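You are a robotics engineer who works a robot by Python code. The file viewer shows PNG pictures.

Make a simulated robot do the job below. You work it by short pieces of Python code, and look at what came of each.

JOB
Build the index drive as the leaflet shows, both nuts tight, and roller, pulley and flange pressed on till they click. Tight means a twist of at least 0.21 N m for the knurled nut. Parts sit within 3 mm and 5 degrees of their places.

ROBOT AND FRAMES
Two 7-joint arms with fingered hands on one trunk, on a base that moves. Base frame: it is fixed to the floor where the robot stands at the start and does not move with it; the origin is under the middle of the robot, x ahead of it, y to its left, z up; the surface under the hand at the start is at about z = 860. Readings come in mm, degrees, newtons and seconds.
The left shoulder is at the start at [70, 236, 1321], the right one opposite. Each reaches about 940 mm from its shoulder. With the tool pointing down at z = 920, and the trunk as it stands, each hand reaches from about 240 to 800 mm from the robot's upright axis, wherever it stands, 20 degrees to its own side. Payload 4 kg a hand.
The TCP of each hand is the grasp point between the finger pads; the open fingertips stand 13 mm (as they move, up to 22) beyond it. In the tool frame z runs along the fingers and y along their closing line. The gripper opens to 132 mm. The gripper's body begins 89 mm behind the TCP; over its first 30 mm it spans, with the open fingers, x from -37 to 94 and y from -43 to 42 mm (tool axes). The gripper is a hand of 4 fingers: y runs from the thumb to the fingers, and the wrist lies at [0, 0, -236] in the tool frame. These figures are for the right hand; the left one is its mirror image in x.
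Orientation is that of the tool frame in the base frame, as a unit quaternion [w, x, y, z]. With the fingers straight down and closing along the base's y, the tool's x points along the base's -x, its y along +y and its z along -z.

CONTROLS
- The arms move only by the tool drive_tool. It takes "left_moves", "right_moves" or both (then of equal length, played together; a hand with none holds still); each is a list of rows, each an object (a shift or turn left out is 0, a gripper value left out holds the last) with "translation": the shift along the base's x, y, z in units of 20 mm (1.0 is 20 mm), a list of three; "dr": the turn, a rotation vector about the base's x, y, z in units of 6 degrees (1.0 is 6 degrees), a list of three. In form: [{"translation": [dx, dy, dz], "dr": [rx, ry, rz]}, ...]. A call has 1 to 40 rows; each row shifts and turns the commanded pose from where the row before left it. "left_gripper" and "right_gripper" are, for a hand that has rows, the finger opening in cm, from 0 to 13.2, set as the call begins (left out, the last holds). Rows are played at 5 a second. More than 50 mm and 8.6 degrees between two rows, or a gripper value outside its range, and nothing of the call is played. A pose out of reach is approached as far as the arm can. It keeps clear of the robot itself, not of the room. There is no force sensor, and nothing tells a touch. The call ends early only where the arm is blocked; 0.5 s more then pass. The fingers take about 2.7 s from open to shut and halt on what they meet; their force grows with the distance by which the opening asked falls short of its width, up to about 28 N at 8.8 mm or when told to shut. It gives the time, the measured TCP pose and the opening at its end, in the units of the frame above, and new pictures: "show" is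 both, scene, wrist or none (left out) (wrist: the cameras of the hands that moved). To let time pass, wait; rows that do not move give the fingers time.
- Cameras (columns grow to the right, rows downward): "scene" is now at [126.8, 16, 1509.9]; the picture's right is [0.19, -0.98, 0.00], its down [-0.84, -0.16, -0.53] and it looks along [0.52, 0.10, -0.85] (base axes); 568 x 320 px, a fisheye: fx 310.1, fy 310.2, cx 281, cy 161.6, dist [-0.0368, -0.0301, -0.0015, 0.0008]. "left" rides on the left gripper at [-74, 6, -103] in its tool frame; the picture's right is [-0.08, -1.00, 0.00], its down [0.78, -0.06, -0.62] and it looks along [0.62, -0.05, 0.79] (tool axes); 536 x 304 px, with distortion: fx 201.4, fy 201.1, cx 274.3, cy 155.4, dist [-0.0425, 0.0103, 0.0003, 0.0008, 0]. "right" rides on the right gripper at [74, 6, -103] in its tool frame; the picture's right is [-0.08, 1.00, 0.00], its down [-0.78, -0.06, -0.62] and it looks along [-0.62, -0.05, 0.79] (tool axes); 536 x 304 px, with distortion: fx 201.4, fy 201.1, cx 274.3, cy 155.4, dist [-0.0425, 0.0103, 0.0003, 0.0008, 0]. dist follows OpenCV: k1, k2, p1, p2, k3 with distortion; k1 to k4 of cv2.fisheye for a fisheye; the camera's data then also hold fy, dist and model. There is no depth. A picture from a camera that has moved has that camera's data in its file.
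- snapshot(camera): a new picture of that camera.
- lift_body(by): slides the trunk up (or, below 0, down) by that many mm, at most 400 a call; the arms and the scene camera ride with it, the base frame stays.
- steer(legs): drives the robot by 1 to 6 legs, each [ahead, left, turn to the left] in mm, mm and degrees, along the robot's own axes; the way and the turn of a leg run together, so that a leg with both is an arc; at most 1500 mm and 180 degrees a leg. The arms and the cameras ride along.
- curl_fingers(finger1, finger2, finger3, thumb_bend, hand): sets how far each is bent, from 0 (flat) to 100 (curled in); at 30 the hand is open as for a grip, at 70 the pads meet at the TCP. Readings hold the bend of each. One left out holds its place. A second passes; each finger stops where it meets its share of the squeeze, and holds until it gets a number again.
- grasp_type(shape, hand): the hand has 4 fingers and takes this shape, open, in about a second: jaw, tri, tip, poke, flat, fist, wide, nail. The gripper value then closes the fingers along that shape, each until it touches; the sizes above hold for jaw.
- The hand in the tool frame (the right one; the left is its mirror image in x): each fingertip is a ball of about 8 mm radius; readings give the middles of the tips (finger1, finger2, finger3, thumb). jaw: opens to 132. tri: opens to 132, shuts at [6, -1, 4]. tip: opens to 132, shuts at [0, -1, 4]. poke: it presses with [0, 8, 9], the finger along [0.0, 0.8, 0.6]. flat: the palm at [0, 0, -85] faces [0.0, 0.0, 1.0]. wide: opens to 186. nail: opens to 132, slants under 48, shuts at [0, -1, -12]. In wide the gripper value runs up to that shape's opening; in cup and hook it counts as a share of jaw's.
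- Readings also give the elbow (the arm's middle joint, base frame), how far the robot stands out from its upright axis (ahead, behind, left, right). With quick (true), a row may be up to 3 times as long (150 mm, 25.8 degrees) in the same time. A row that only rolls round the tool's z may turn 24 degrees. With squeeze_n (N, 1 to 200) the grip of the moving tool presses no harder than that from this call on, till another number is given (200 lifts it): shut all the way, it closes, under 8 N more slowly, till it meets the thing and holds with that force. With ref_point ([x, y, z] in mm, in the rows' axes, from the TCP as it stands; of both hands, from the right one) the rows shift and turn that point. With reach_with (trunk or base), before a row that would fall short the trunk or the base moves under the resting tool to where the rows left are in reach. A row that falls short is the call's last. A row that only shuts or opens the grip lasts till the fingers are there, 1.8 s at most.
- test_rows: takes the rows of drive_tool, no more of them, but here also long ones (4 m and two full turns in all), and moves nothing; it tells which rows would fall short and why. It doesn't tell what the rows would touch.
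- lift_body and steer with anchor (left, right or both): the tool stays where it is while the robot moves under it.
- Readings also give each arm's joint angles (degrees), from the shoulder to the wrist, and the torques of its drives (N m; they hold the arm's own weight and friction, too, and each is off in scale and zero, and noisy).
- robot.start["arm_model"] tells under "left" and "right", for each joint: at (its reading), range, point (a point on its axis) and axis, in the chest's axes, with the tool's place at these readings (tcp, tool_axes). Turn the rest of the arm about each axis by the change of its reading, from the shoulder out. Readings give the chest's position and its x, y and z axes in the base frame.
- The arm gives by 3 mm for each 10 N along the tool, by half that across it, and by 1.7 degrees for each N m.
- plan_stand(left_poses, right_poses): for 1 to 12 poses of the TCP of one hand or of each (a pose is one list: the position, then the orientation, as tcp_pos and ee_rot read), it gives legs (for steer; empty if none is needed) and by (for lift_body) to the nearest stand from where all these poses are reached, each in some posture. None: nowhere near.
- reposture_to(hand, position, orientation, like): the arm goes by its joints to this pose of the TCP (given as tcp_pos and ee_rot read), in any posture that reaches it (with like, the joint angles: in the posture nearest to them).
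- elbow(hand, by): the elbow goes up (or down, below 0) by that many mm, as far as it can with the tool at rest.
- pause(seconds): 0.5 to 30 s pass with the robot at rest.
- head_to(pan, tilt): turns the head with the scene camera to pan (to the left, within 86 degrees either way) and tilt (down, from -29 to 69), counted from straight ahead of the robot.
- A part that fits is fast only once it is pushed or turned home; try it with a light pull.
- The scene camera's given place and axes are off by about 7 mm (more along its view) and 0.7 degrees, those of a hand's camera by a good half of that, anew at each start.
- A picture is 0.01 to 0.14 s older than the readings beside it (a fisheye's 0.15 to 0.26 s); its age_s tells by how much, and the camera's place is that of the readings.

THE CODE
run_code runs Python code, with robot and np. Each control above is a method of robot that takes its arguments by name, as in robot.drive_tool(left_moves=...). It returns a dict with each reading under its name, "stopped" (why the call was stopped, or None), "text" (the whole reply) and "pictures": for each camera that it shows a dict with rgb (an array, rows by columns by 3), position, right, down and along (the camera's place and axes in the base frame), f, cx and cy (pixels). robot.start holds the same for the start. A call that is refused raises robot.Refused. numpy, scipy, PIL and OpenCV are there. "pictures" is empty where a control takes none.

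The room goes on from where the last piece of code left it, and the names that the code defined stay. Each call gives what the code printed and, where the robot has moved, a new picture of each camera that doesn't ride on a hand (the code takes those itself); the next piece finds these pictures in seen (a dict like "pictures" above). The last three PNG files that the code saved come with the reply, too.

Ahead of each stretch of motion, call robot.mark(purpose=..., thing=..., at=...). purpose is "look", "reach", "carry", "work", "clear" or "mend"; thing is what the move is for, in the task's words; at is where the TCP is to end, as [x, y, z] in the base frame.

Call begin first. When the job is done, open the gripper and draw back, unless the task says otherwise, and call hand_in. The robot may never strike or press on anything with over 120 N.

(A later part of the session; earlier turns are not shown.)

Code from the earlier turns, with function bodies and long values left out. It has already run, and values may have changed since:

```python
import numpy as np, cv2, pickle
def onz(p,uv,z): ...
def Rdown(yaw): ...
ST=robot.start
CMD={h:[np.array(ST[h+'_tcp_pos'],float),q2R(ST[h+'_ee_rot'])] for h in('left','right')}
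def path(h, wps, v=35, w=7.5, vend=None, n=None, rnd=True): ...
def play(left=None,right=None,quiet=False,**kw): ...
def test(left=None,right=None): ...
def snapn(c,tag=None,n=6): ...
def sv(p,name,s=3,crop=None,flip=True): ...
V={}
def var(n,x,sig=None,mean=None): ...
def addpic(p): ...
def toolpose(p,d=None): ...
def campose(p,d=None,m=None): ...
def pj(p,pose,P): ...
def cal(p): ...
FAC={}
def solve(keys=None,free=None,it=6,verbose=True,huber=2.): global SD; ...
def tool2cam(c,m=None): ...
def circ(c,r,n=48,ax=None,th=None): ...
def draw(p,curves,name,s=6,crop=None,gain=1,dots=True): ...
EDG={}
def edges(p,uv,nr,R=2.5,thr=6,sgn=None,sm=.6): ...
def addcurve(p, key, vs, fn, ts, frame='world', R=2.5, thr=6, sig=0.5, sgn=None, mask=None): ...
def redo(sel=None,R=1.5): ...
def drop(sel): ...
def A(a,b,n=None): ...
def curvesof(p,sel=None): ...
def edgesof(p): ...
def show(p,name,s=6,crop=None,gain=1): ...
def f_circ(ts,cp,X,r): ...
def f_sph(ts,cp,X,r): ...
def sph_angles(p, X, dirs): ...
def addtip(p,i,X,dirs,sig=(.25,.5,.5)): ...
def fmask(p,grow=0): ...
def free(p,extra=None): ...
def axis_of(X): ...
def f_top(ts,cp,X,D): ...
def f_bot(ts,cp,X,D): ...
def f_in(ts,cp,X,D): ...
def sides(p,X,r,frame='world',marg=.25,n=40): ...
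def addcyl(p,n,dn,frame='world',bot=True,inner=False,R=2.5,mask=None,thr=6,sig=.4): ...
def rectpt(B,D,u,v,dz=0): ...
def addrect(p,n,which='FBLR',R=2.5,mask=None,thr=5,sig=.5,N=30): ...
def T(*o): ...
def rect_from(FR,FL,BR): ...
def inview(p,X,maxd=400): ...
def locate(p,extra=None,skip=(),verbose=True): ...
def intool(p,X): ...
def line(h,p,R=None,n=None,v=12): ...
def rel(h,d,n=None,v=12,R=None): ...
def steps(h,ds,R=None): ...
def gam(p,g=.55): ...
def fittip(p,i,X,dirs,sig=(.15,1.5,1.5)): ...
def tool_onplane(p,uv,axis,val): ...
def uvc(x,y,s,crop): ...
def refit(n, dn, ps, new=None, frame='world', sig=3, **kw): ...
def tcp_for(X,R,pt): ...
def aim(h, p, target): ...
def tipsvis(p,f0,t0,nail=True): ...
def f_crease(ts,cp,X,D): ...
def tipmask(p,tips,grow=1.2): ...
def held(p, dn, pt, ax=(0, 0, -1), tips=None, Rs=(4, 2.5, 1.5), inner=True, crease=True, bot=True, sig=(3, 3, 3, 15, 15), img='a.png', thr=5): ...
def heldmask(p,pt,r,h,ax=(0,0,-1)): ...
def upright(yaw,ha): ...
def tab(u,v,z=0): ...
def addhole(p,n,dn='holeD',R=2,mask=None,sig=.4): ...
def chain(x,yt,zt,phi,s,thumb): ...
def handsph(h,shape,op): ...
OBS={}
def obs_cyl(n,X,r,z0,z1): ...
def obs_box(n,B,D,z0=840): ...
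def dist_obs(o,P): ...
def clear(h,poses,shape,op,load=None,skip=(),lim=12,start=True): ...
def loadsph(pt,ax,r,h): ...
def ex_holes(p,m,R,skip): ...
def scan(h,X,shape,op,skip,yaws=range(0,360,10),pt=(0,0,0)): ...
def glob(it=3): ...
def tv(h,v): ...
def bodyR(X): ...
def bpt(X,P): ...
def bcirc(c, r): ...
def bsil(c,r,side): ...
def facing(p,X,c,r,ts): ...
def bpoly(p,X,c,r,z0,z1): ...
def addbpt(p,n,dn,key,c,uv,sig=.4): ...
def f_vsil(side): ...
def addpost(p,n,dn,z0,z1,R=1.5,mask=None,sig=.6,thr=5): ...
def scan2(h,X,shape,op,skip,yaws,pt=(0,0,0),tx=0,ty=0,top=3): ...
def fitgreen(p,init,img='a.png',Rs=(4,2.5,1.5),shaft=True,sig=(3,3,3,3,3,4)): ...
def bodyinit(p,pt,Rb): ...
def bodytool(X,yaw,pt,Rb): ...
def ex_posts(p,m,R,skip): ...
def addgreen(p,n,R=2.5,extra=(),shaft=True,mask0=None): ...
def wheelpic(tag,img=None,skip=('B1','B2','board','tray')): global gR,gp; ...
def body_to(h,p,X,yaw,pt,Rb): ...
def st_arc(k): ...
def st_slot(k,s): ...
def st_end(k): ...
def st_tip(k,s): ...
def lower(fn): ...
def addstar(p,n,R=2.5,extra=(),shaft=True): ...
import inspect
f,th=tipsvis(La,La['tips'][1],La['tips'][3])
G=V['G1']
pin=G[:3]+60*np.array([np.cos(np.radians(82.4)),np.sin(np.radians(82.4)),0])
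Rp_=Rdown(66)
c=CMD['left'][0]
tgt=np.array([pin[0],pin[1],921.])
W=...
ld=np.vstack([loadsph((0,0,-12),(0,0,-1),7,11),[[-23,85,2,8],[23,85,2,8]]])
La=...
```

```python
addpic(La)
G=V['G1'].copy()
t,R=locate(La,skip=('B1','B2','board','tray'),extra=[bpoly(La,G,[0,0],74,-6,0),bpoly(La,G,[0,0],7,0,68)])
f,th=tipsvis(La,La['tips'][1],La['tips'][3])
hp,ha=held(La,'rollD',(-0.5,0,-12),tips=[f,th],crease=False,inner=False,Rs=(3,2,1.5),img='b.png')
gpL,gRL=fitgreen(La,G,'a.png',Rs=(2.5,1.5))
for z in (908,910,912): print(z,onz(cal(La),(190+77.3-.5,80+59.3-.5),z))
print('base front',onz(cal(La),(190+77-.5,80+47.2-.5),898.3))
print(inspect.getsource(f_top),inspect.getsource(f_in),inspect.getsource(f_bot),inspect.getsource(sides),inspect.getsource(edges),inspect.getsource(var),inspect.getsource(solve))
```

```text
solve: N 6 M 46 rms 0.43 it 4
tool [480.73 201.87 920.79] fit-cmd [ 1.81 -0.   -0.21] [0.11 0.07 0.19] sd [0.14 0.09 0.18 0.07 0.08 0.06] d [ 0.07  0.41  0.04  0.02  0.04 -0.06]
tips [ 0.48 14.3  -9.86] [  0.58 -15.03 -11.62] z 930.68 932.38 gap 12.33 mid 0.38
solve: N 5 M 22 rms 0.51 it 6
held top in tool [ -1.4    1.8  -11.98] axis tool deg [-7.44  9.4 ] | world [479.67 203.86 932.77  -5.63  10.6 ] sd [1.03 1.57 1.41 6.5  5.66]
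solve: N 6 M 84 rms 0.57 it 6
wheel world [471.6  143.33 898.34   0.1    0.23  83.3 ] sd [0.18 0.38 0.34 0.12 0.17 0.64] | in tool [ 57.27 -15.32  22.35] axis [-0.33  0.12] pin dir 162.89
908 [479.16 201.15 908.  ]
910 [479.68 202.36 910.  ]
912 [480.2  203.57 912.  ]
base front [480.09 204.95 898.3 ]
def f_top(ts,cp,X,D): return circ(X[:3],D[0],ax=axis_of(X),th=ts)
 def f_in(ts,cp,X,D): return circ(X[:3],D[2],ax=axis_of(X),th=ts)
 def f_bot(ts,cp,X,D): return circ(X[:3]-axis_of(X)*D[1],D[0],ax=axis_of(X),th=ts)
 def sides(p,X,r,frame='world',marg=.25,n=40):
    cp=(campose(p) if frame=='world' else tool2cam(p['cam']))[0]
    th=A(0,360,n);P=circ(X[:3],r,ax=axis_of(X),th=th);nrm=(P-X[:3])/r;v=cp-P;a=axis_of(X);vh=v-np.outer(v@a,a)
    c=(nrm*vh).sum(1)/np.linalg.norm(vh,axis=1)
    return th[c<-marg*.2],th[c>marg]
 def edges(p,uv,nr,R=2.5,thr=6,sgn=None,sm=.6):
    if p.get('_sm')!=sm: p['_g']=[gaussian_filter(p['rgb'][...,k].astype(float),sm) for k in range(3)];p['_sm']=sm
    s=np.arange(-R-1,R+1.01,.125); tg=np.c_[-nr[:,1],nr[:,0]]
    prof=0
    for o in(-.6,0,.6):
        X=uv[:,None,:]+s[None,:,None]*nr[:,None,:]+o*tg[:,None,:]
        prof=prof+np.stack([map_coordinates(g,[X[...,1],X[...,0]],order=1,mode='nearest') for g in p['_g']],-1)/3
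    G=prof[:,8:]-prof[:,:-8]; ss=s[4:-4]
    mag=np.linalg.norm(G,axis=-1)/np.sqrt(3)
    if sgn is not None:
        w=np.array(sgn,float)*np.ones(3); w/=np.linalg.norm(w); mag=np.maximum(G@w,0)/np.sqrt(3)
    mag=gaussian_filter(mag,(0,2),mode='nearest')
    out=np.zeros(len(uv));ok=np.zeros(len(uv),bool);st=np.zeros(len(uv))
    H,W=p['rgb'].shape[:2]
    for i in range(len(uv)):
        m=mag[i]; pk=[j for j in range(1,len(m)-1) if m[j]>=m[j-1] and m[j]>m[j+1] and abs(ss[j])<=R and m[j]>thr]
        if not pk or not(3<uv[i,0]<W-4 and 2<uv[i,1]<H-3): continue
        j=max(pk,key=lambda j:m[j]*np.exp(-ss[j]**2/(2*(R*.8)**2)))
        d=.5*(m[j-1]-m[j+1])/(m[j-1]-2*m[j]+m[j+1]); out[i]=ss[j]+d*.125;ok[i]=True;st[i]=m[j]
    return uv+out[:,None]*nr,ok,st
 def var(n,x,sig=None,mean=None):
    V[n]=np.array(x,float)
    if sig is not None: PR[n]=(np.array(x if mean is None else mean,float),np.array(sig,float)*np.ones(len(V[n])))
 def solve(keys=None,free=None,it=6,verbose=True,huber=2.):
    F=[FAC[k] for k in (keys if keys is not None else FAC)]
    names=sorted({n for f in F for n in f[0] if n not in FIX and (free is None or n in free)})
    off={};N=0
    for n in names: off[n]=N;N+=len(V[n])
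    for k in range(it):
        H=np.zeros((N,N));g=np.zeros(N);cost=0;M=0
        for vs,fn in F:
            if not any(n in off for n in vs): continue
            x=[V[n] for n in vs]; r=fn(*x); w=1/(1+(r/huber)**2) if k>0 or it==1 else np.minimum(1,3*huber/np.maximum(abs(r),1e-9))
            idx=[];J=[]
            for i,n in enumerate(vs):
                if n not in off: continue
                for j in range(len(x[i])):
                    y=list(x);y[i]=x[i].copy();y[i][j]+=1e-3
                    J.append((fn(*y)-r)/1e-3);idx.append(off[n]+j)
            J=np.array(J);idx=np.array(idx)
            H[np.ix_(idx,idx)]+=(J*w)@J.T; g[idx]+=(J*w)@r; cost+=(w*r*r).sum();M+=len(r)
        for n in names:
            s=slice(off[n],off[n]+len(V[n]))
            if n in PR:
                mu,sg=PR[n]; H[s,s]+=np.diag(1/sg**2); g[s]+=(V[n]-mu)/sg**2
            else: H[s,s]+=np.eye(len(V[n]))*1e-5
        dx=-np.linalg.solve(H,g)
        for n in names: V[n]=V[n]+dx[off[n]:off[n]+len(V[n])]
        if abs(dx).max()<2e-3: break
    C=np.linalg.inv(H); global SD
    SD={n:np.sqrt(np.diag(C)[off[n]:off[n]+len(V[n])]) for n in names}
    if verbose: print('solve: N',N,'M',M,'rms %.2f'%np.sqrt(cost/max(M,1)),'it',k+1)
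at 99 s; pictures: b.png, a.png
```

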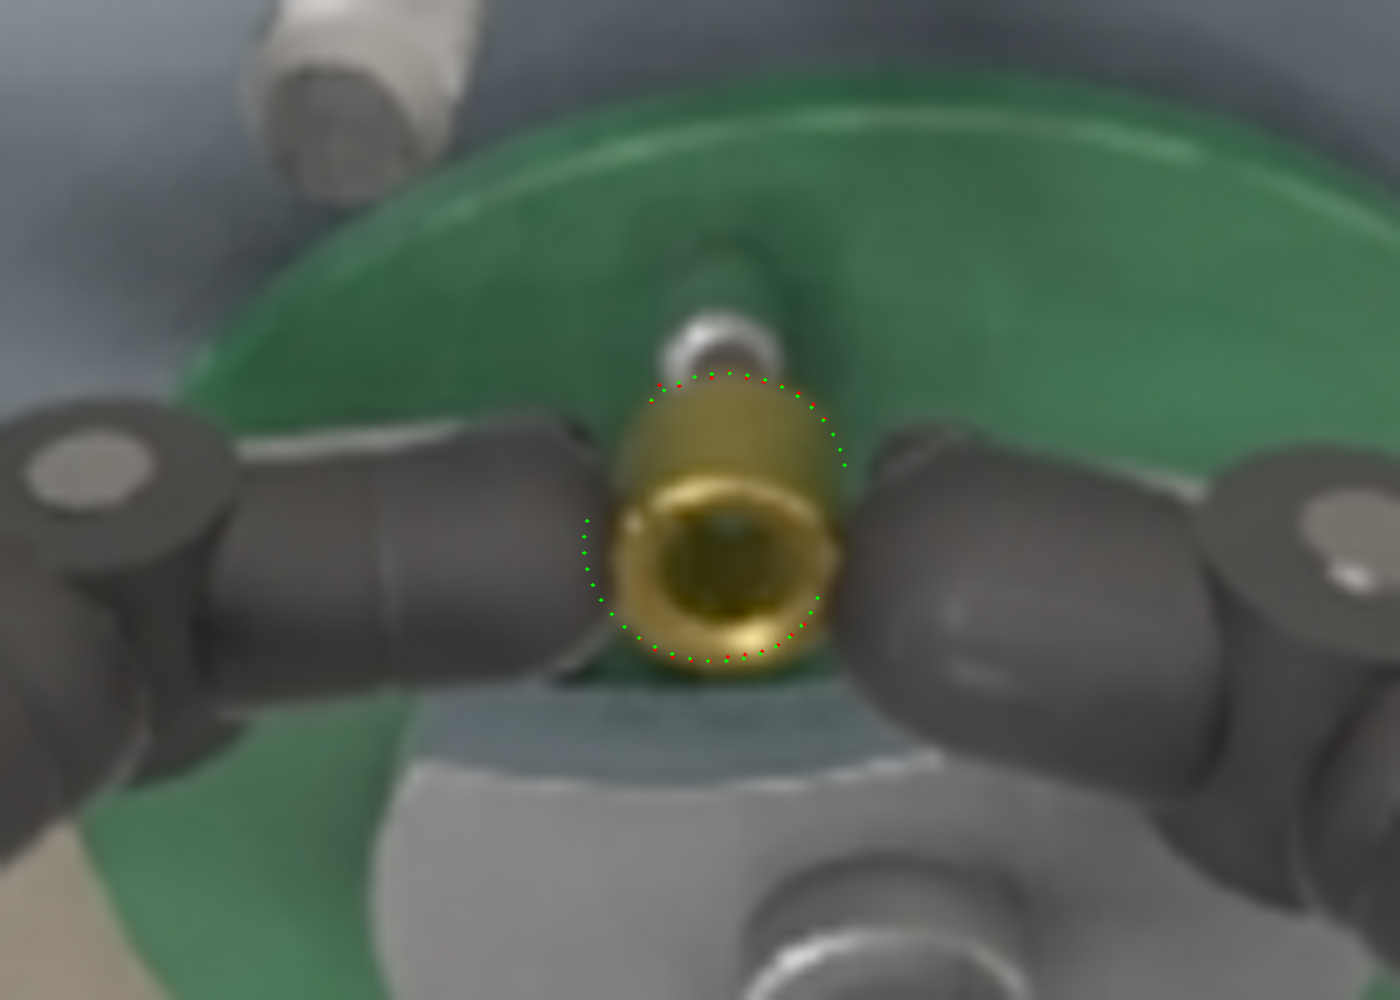

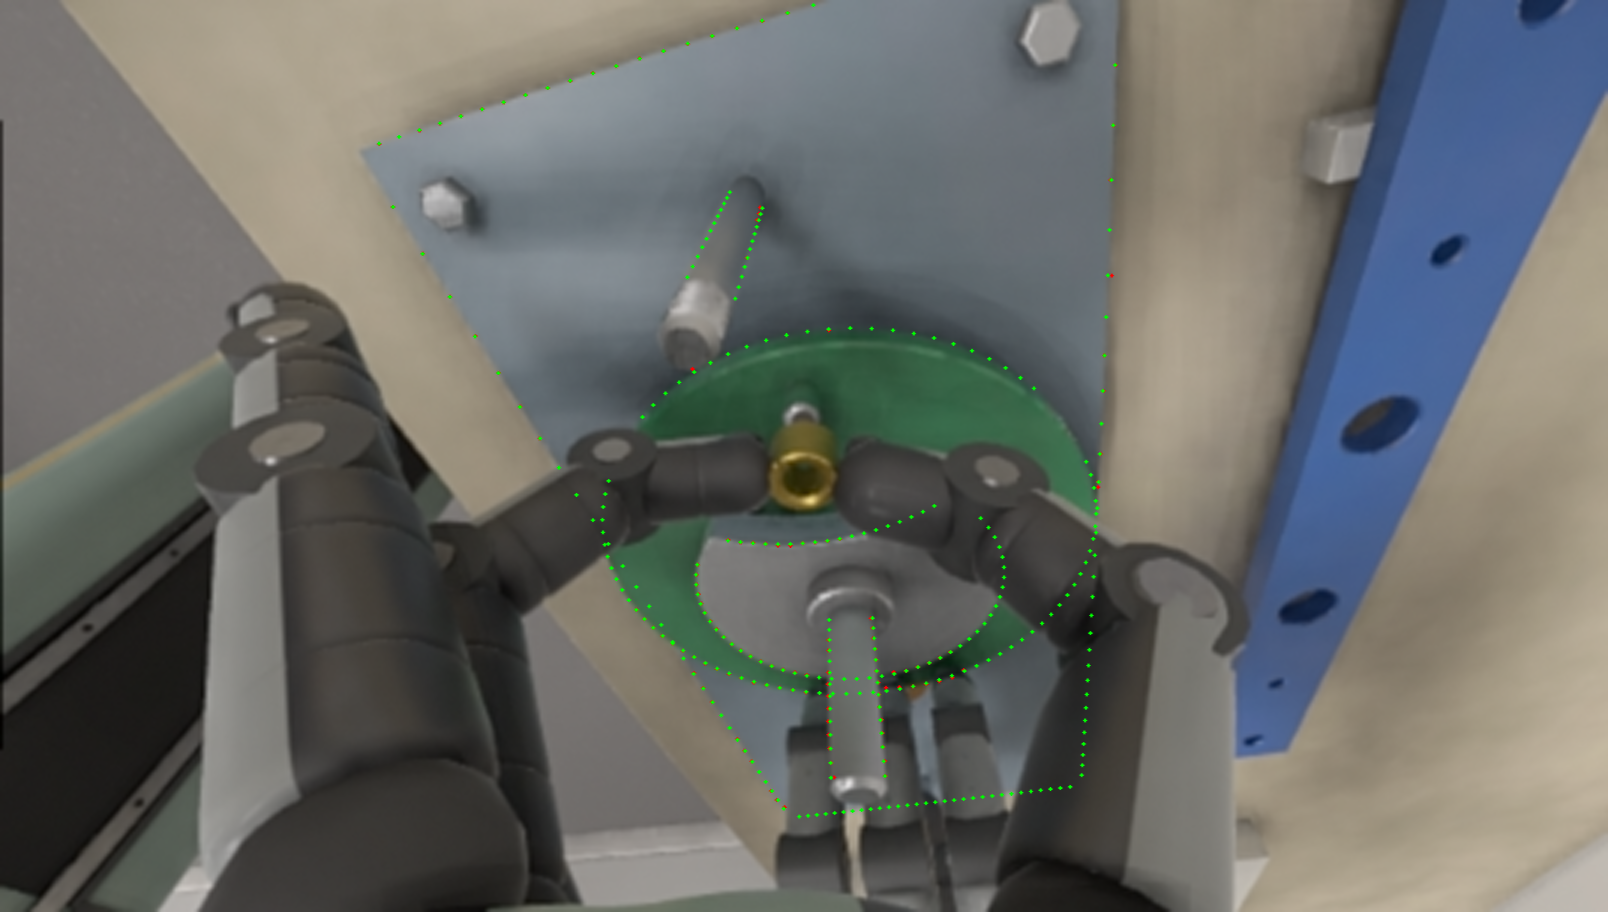

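```python
def held2(p,dn,pt,ax=(0,0,-1),sgn=None,tips=None,Rs=(2.5,1.5),sig=(1.5,1.5,1.5,8,8),img='a.png',inner=None,side=True,thr=4,full=False,mask=None,zoom=10,box=(70,55)):
    t,R=toolpose(p);X=t+R@np.array(pt,float);a=R@np.array(ax,float);n='held%d'%p['id']
    var(n,[*X,np.degrees(np.arctan(a[0]/a[2])),np.degrees(np.arctan(a[1]/a[2]))],sig)
    m=mask or (tipmask(p,[(tips[0],7.8),(tips[1],9.3)],grow=0.3) if tips is not None else None)
    for Rr in Rs:
        b,fr=sides(p,V[n],V[dn][0])
        addcurve(p,'c:'+n+':top',[n,dn],f_top,b,R=Rr,mask=m,thr=thr,sgn=sgn)
        addcurve(p,'c:'+n+':bot',[n,dn],f_bot,fr,R=Rr,mask=m,thr=thr,sgn=sgn)
        if inner is not None: addcurve(p,'c:'+n+':in',[n,dn],f_in,A(0,360,24),R=min(Rr,1.5),mask=m,thr=thr,sgn=inner,sig=.7)
        solve([k for k in FAC if n in FAC[k][0]],free={n},verbose=Rr==Rs[-1])
    X=V[n];a=axis_of(X);pt=R.T@(X[:3]-t);at=R.T@a
    print('held top in tool',pt,'axis tool deg',np.degrees(at[:2]),'bottom',pt-at*V[dn][1],'| world',X,'sd',SD[n])
    c=pj(p,campose(p),X[:3])[0]
    if img: draw(gam(p,.7),[np.vstack([e for k,e in EDG.items() if k[1]==p['id'] and n in k[2]]),np.vstack(curvesof(p,lambda k:n in k))],img,zoom,(c[0]-box[0],c[1]-box[1],c[0]+box[0],c[1]+box[1]-10))
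    drop(lambda k:k[0]==p['id'] and n in k[1])
    return pt,at
hp,ha=held2(La,'rollD',(-0.5,-0.5,-11.7),sgn=[-1,-.2,.8],tips=[f,th],inner=1,img='a.png')
pinw=np.array([479.6,202.25,910.]);print('pin in tool',intool(La,pinw))
po=campose(La)
draw(gam(La,.6),[pj(La,po,circ(pinw-[0,0,1.2],4)),pj(La,po,circ(pinw,2.8)),pj(La,po,circ([*pinw[:2],898.3],4))],'b.png',16,(240,115,300,175))
```

```text
solve: N 5 M 46 rms 0.50 it 5
held top in tool [ -0.17   0.24 -11.75] axis tool deg [-0.08 -0.71] bottom [-0.16  0.37 -1.4 ] | world [480.6  202.1  932.55   0.76  -0.33] sd [0.26 0.55 0.62 1.79 2.31]
pin in tool [ 0.12  1.17 10.8 ]
at 99 s; pictures: a.png, b.png
```

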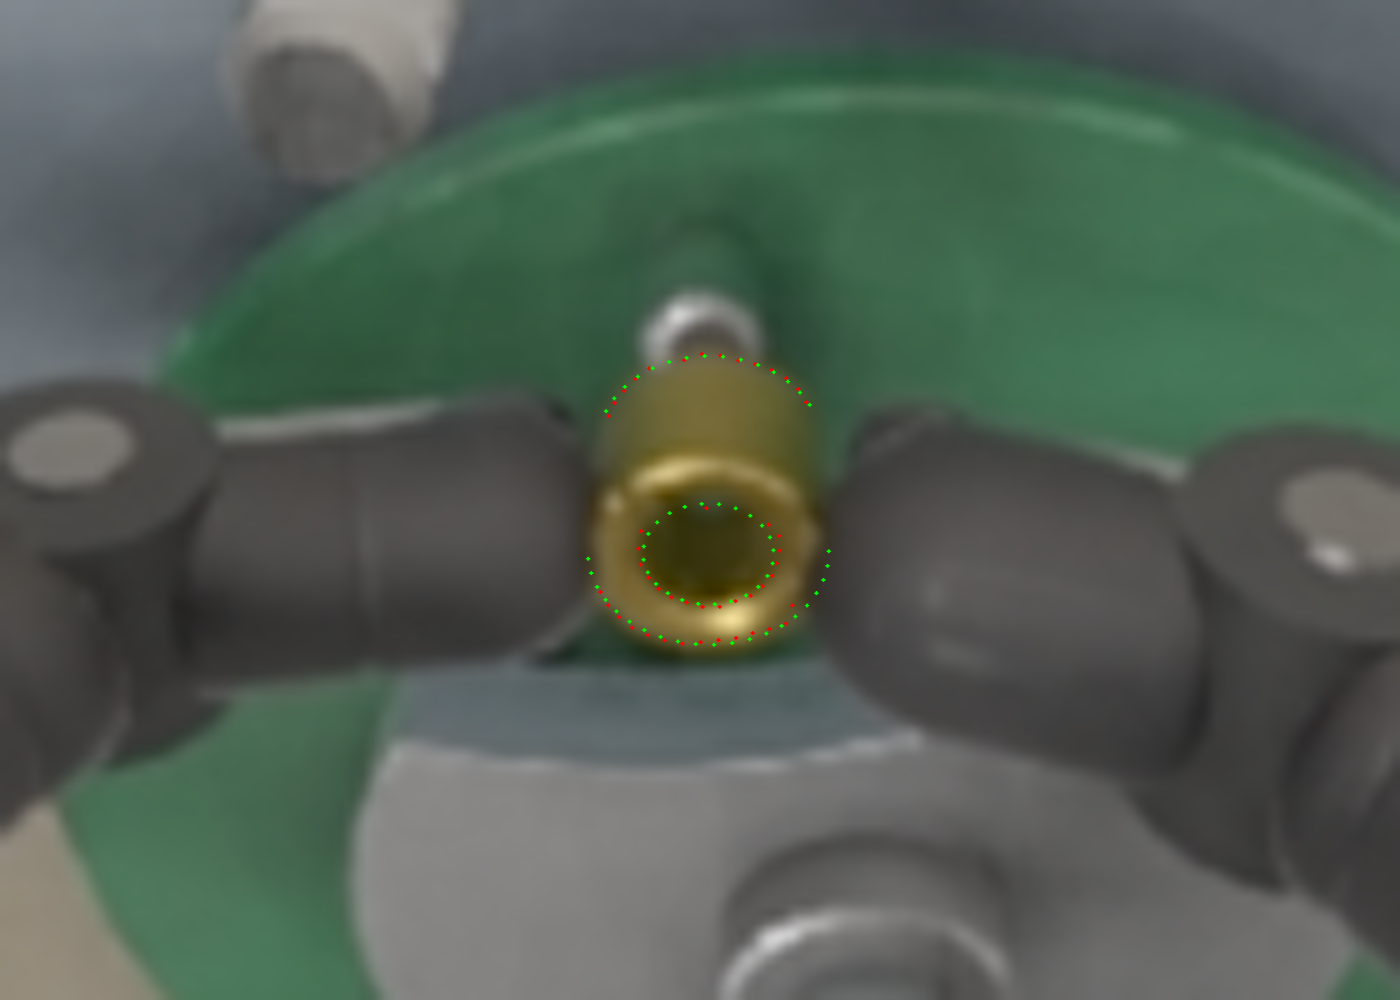

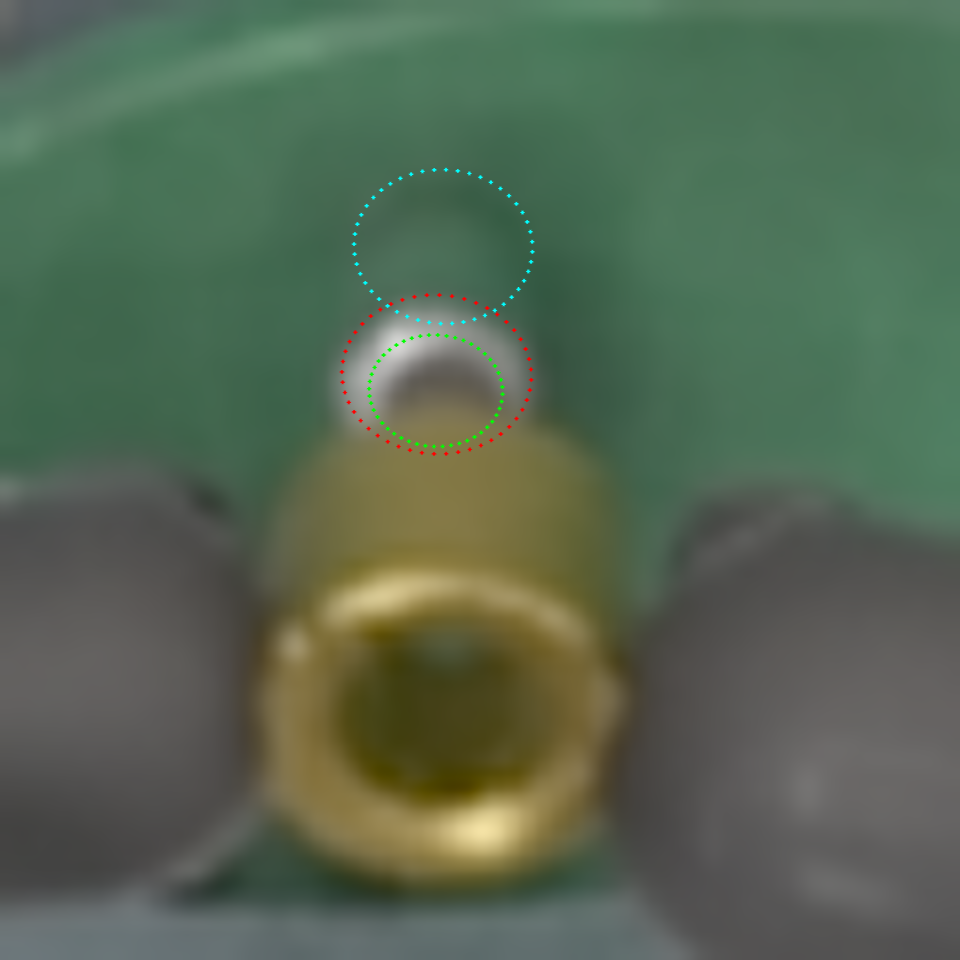

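```python
rb=np.array([-0.1,0.3,-1.4])
tg=aim('left',La,tcp_for([pinw[0],pinw[1],912.0],toolpose(La)[1],rb))
robot.mark(purpose='carry',thing='roller',at=[479.6,202.2,900])
play(left=line('left',tg,n=3))
La=snapn('left');addpic(La)
def locP(p,sk=()):
    addpic(p);return locate(p,skip=('B1','B2','board','tray')+tuple(sk),extra=[bpoly(p,G,[0,0],74,-6,0),bpoly(p,G,[0,0],7,0,68)])
t,R=locP(La)
gpL,gRL=fitgreen(La,G,None,Rs=(2.5,1.5))
hp,ha=held2(La,'rollD',hp,sgn=[-1,-.2,.8],tips=[f,th],inner=1,img=None)
print('pin in tool',intool(La,pinw));po=campose(La)
draw(gam(La,.6),[pj(La,po,circ(pinw-[0,0,1.2],4)),pj(La,po,circ([*pinw[:2],898.3],4))],'b.png',16,(240,115,300,175))
```

```text
left t 100.0 meas [479.2 200.8 911. ] d [ 1.18 -1.24  0.19] dR [0.1  0.06 0.33] yaw 66.3 grip 11.2 q [ 108.   33. -118.  126.  -67.    2.  -18.] tq [14.47, -1.92, 9.73, -0.75, -0.11, -0.11, 0.15]
solve: N 6 M 51 rms 0.51 it 3
tool [479.48 201.32 910.8 ] fit-cmd [ 1.46 -0.72 -0.01] [0.04 0.12 0.22] sd [0.13 0.07 0.16 0.06 0.08 0.05] d [ 0.68  0.7  -0.13 -0.02  0.06 -0.04]
solve: N 6 M 87 rms 0.48 it 5
wheel world [471.69 142.93 898.15   0.2    0.43  83.28] sd [0.15 0.33 0.26 0.1  0.13 0.48] | in tool [ 56.57 -16.44  12.63] axis [-0.46  0.11] pin dir 162.94
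solve: N 5 M 46 rms 0.51 it 5
held top in tool [ -0.24   0.29 -11.58] axis tool deg [-1.23 -0.74] bottom [-0.02  0.43 -1.24] | world [479.33 201.65 922.38   1.29   0.79] sd [0.28 0.62 0.64 1.71 2.78]
pin in tool [-0.9   0.26  0.8 ]
at 100 s; pictures: scene, b.png
```

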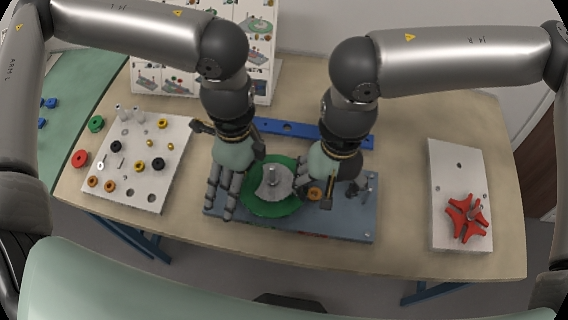

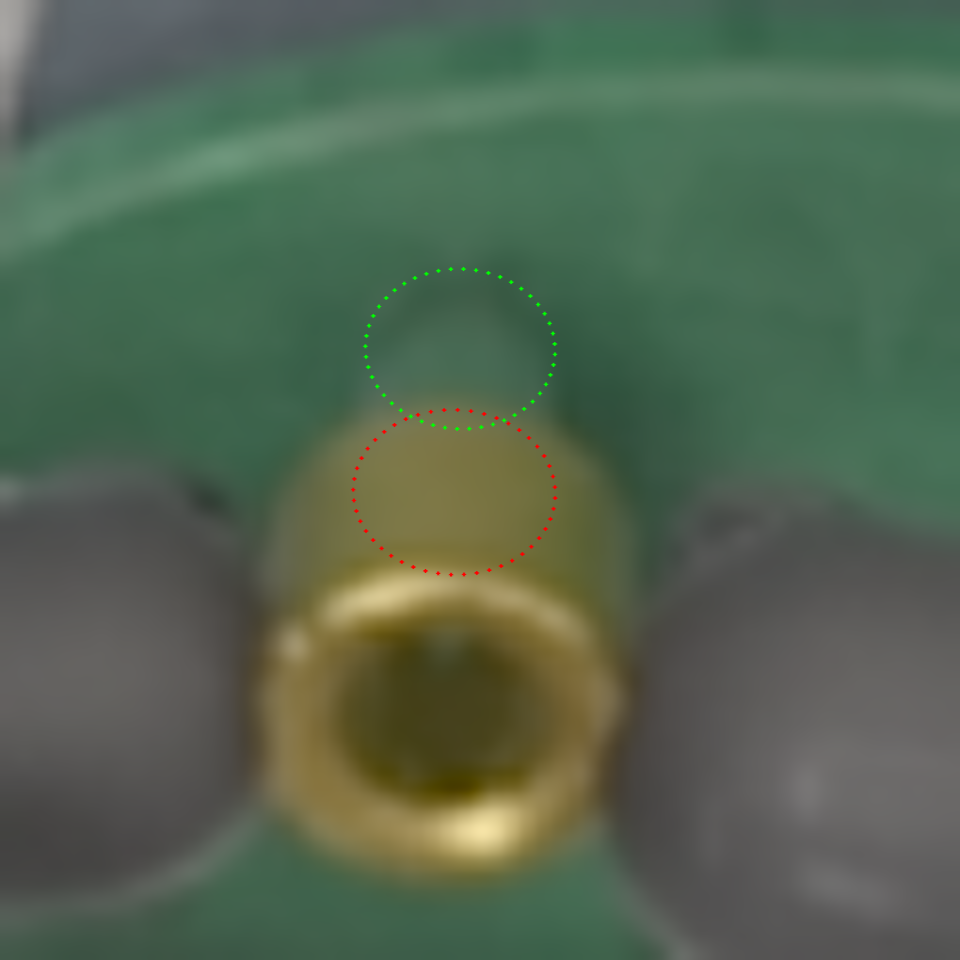

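```python
d=tv('left',[-0.6,-0.1,0])
play(left=steps('left',[d+[0,0,-1],-1.5,-2,-2]))
La=snapn('left');t,R=locP(La)
gpL,gRL=fitgreen(La,G,None,Rs=(2.5,1.5))
f,th=tipsvis(La,La['tips'][1],La['tips'][3])
hp,ha=held2(La,'rollD',hp,sgn=[-1,-.2,.8],tips=[f,th],inner=1,img='a.png')
print('pin in tool',intool(La,pinw));po=campose(La)
sv(gam(La,.6),'b.png',10,(190,90,350,200))
```

```text
left t 101.1 meas [479.3 202.7 904.2] d [ 0.94  0.15 -0.11] dR [0.13 0.22 0.33] yaw 66.3 grip 11.2 q [ 107.   33. -119.  126.  -66.    1.  -18.] tq [14.38, -1.71, 9.59, -1.2, -0.18, -0.09, 0.14]
solve: N 6 M 53 rms 0.47 it 4
tool [479.27 202.27 904.36] fit-cmd [ 0.91 -0.28  0.05] [0.1  0.21 0.17] sd [0.12 0.06 0.15 0.06 0.08 0.05] d [ 0.67  0.15  0.02  0.04  0.1  -0.09]
solve: N 6 M 90 rms 0.52 it 5
wheel world [471.81 143.33 898.21   0.2    0.47  83.06] sd [0.13 0.29 0.22 0.09 0.11 0.39] | in tool [ 56.93 -17.01   6.07] axis [-0.52  0.24] pin dir 163.11
tips [ 0.48 14.39 -9.61] [  0.58 -15.1  -11.02] z 914.02 915.32 gap 12.49 mid 0.39
solve: N 5 M 41 rms 0.43 it 6
held top in tool [  0.97   0.59 -10.75] axis tool deg [0.46 2.69] bottom [ 0.89  0.11 -0.41] | world [478.37 201.6  915.11  -2.44   0.57] sd [0.32 0.61 0.64 2.71 3.06]
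pin in tool [-0.12 -0.29 -5.65]
at 101 s; pictures: scene, a.png, b.png
```

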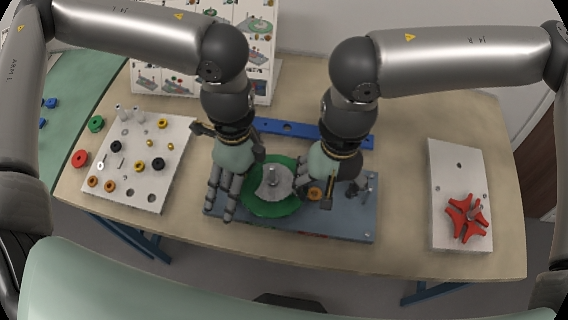

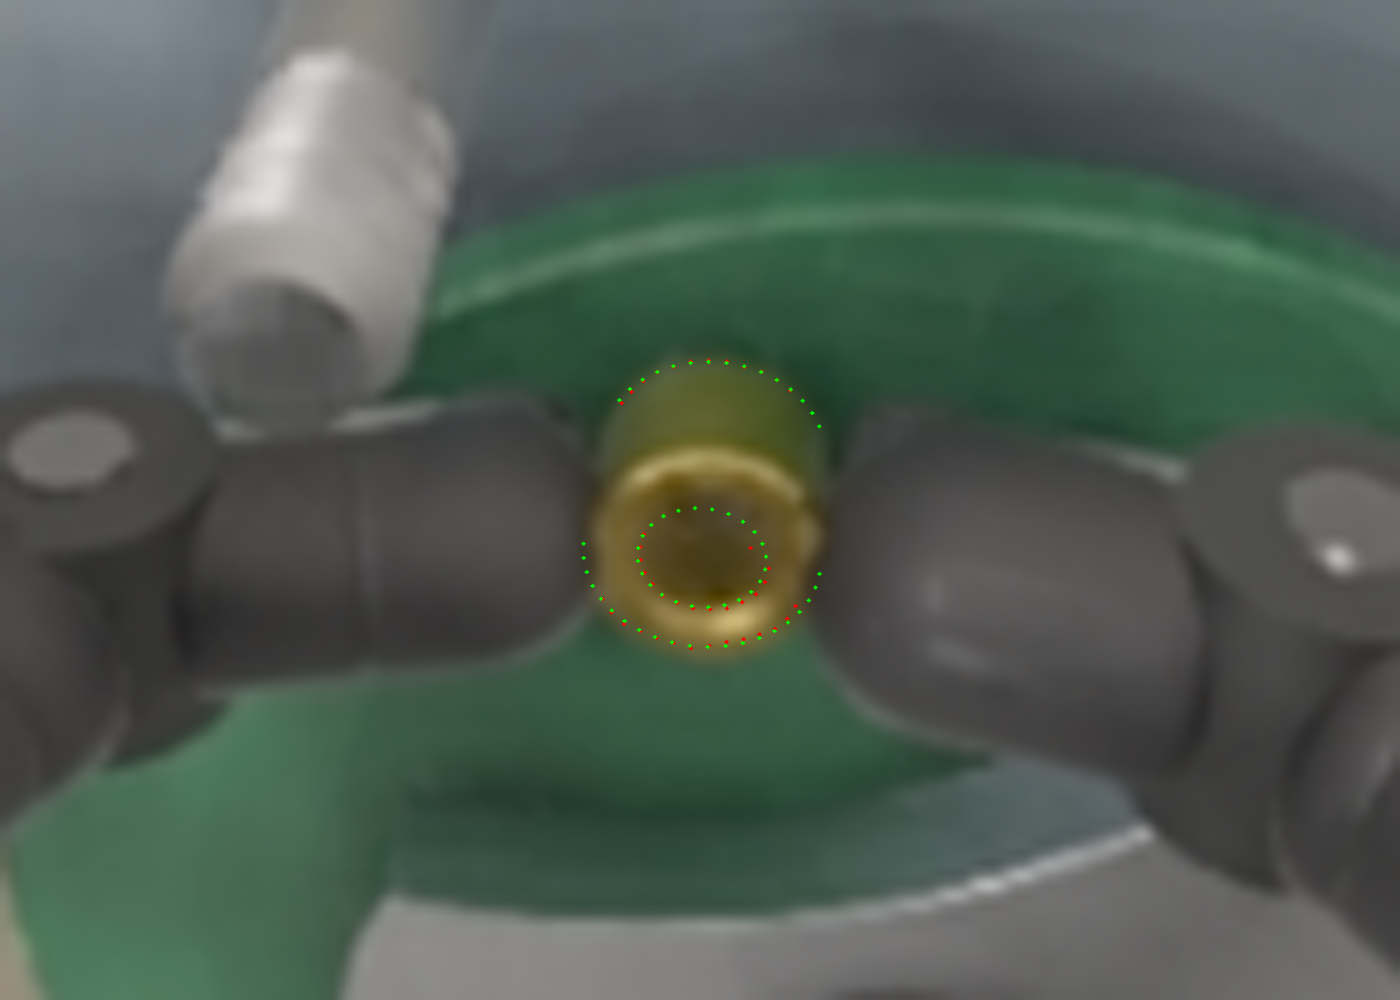

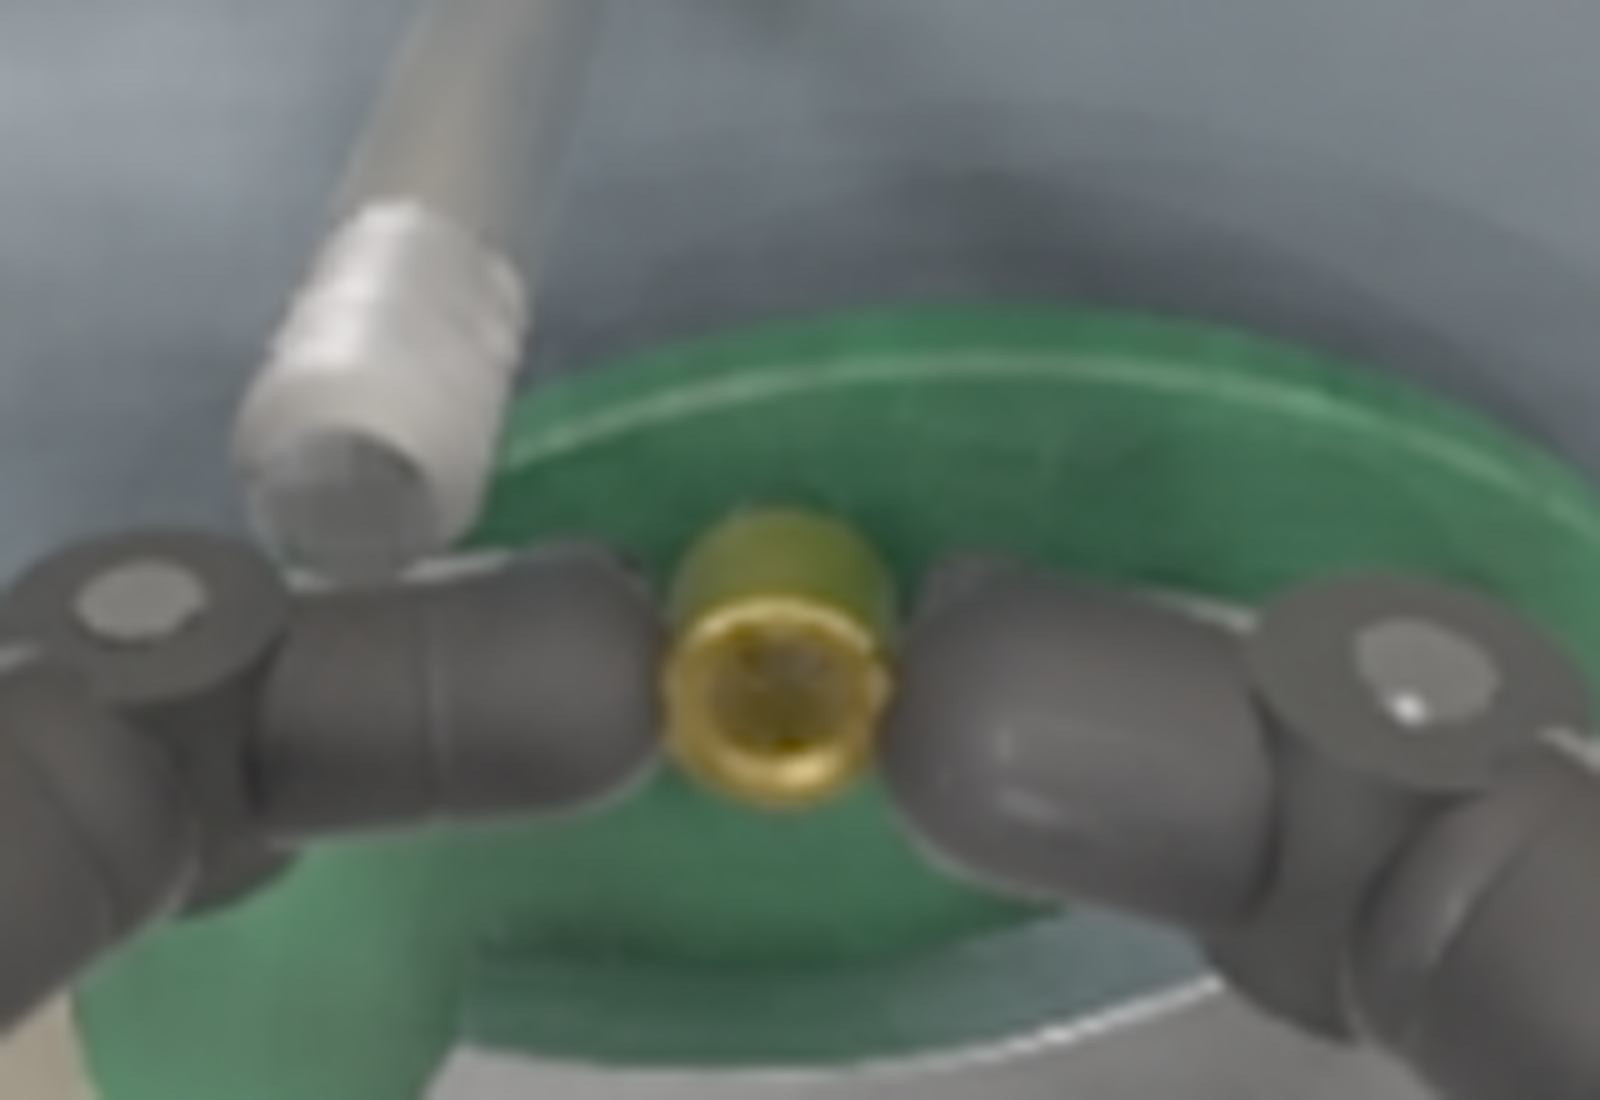

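```python
robot.mark(purpose='work',thing='roller',at=[479.3,202.3,897.5])
play(left=steps('left',[-1.5,-2,-2,-1.3]),squeeze_n=12,left_gripper=0)
La=snapn('left');t,R=locP(La)
gpL,gRL=fitgreen(La,G,None,Rs=(2.5,1.5))
f,th=tipsvis(La,La['tips'][1],La['tips'][3]);print(La['tips'])
hp,ha=held2(La,'rollD',hp,sgn=[-1,-.2,.8],tips=[f,th],img='a.png')
print('pin in tool',intool(La,pinw));po=campose(La)
sv(gam(La,.6),'b.png',10,(190,90,350,200))
```

```text
left t 102.8 meas [478.  200.8 898.5] d [-0.36 -1.75  0.99] dR [0.1  0.06 0.33] yaw 66.3 grip 9.8 q [ 106.   33. -119.  126.  -66.   -0.  -18.] tq [13.95, -1.83, 8.82, -0.18, -0.27, 0.09, 0.14]
solve: N 6 M 32 rms 0.38 it 3
tool [478.47 200.93 897.8 ] fit-cmd [ 0.12 -1.62  0.3 ] [ 0.02 -0.04  0.29] sd [0.16 0.23 0.16 0.07 0.08 0.07] d [ 0.14  0.11 -0.31 -0.04 -0.03 -0.02]
solve: N 6 M 78 rms 0.41 it 4
wheel world [471.1  141.87 897.89   0.2    0.7   83.56] sd [0.23 0.48 0.35 0.13 0.13 0.4 ] | in tool [ 57.04 -16.99  -0.11] axis [-0.76  0.08] pin dir 162.73
tips [ -0.18  14.48 -12.36] [  0.2  -13.73 -11.9 ] z 910.16 909.71 gap 11.22 mid 1.12
[[-23.3  89.   -0.8]
 [ -0.2  13.8 -10.7]
 [ 23.   86.1   1.1]
 [  0.2 -13.4 -12.8]]
solve: N 5 M 20 rms 0.34 it 6
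held top in tool [  1.12   0.82 -10.96] axis tool deg [-0.37 -0.74] bottom [ 1.19  0.95 -0.61] | world [477.26 200.22 908.76   0.79   0.02] sd [0.6  0.79 0.71 5.84 6.25]
pin in tool [ -1.67  -0.51 -12.19]
at 103 s; pictures: scene, a.png, b.png
```

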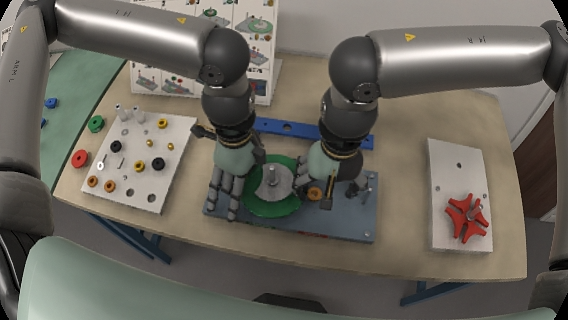

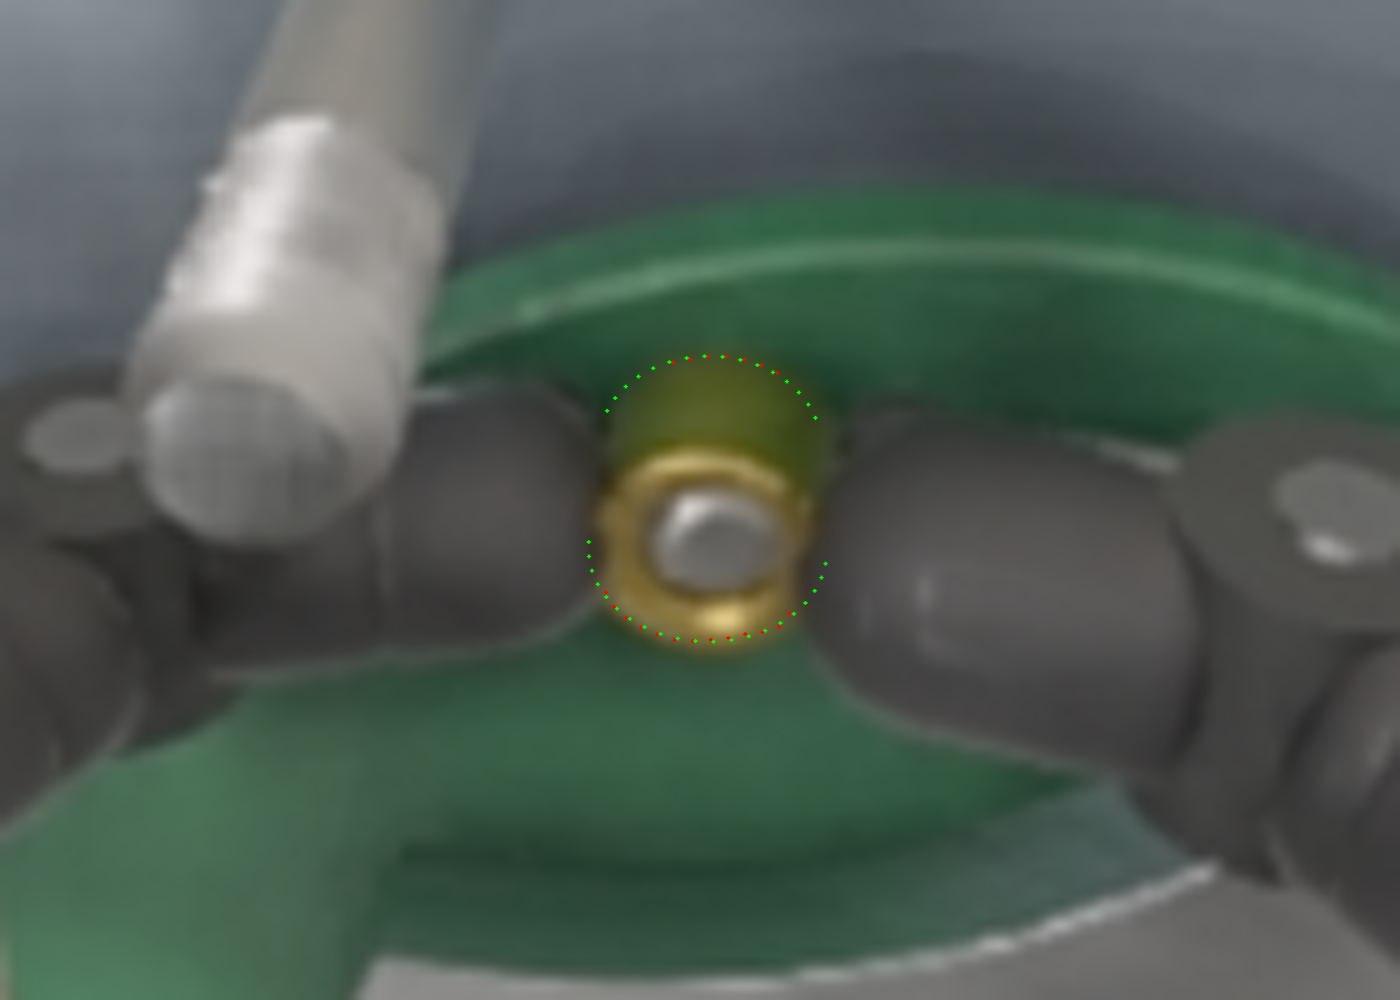

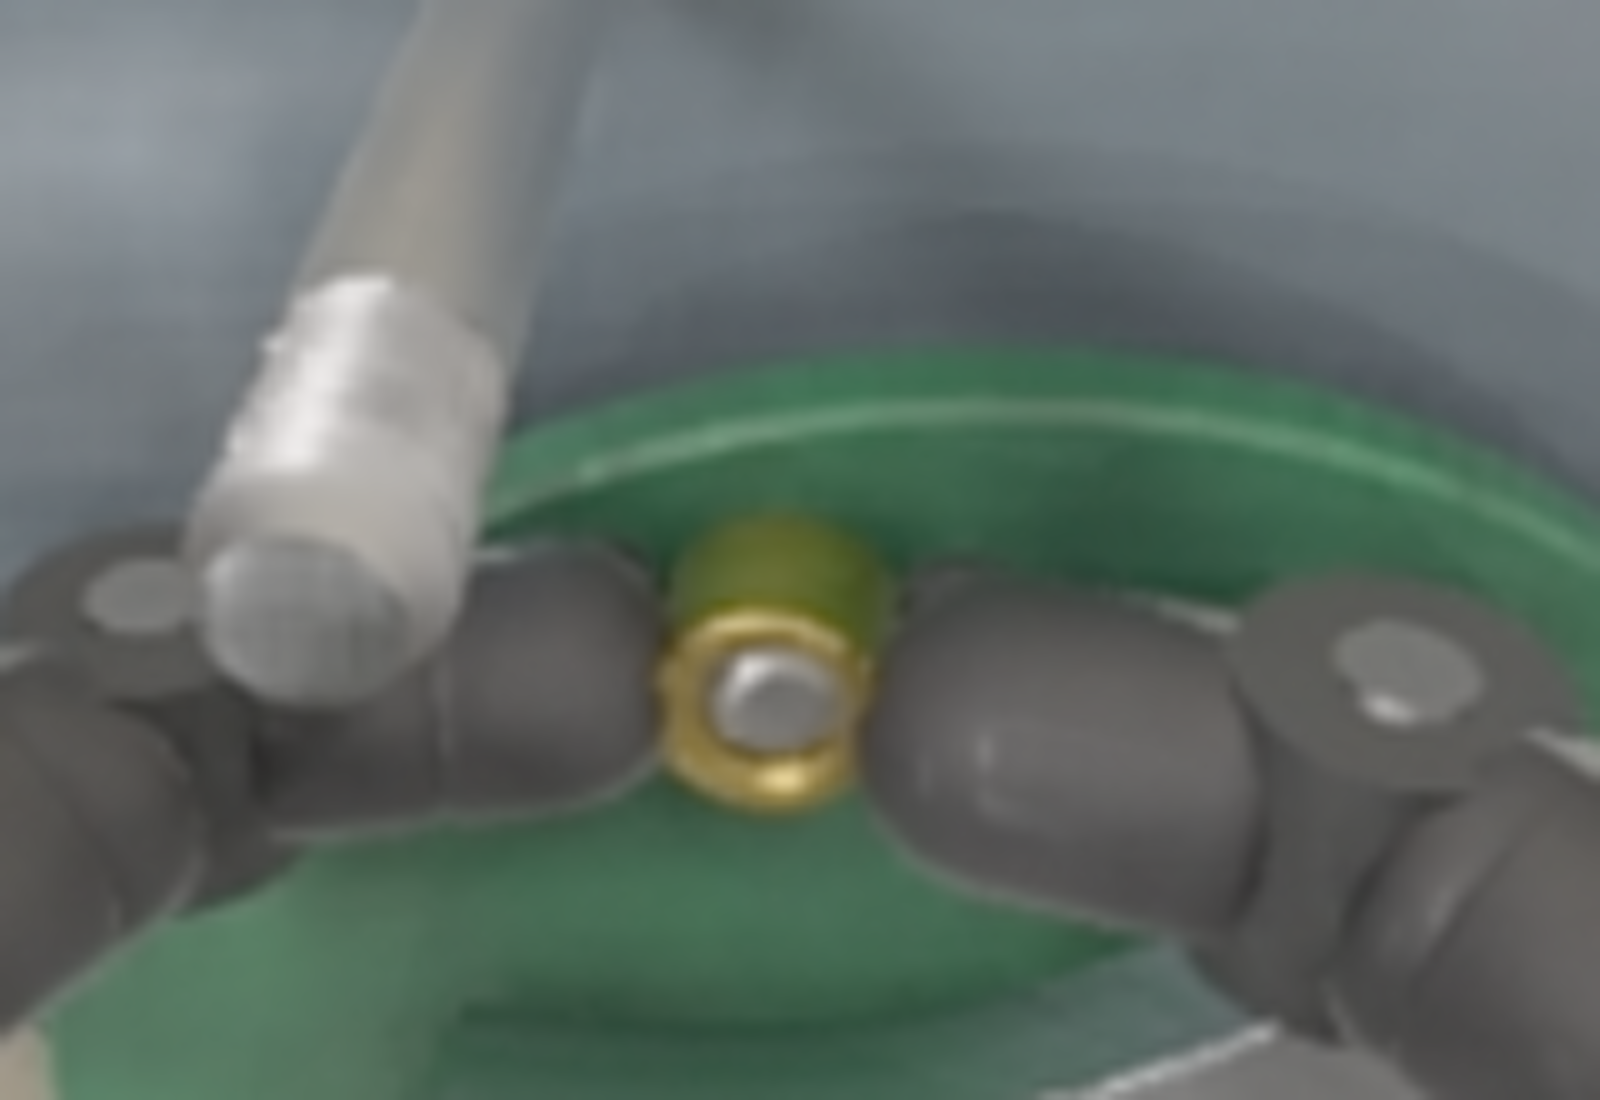

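```python
def rollpic(img='b.png'):
    global La,t,R,f,th
    La=snapn('left');t,R=locP(La)
    gpL,gRL=fitgreen(La,G,None,Rs=(2.5,1.5))
    n_=gRL[:,2];print('disc z under TCP (tool)',(gpL@n_)/n_[2])
    print(La['tips'][[1,3]], ST['right_fingertips'])
    sv(gam(La,.6),img,14,(225,120,315,190))
play(left=steps('left',[[0,0.3,-1.3],-1.4,-1.3]),right=steps('right',[-1.5,-1.5,-1.5]))
rollpic();sv(gam(La,.7),'a.png',3)
```

```text
left t 103.8 meas [478.3 200.8 896.1] d [-0.06 -2.05  2.59] dR [0.19 0.12 0.33] yaw 66.3 grip 10.7 q [ 106.   32. -119.  126.  -66.   -0.  -19.] tq [12.84, -1.54, 7.54, -0.76, -0.12, 0.12, 0.13]
right t 103.8 meas [460.4  36.2 914. ] d [ 0.54 -0.59  4.  ] dR [ 0.79 -0.16 -0.19] yaw -6.2 grip 71.5 q [ 105.   14. -112.  117.  -66.    5.  102.] tq [13.27, 0.64, 5.71, -1.2, 0.55, -0.13, 0.03]
solve: N 6 M 53 rms 0.54 it 4
tool [478.68 201.67 895.67] fit-cmd [ 0.32 -1.18  2.16] [0.22 0.23 0.15] sd [0.1  0.05 0.17 0.07 0.07 0.05] d [ 0.57  0.56 -0.81  0.07  0.13 -0.11]
solve: N 6 M 80 rms 0.43 it 4
wheel world [471.26 142.56 897.55   0.34   0.19  83.17] sd [0.23 0.47 0.34 0.13 0.12 0.37] | in tool [ 57.05 -17.11  -2.07] axis [-0.42  0.07] pin dir 162.98
disc z under TCP (tool) -1.6384432258015935
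[[ -0.5  13.  -12.6]
 [  0.5 -13.5 -13.9]] [[23.5, 44.2, 5.4], [0.3, 44.3, 4.1], [-23.2, 43.8, 5.2], [0.0, -46.1, 3.3]]
at 104 s; pictures: scene, b.png, a.png
```

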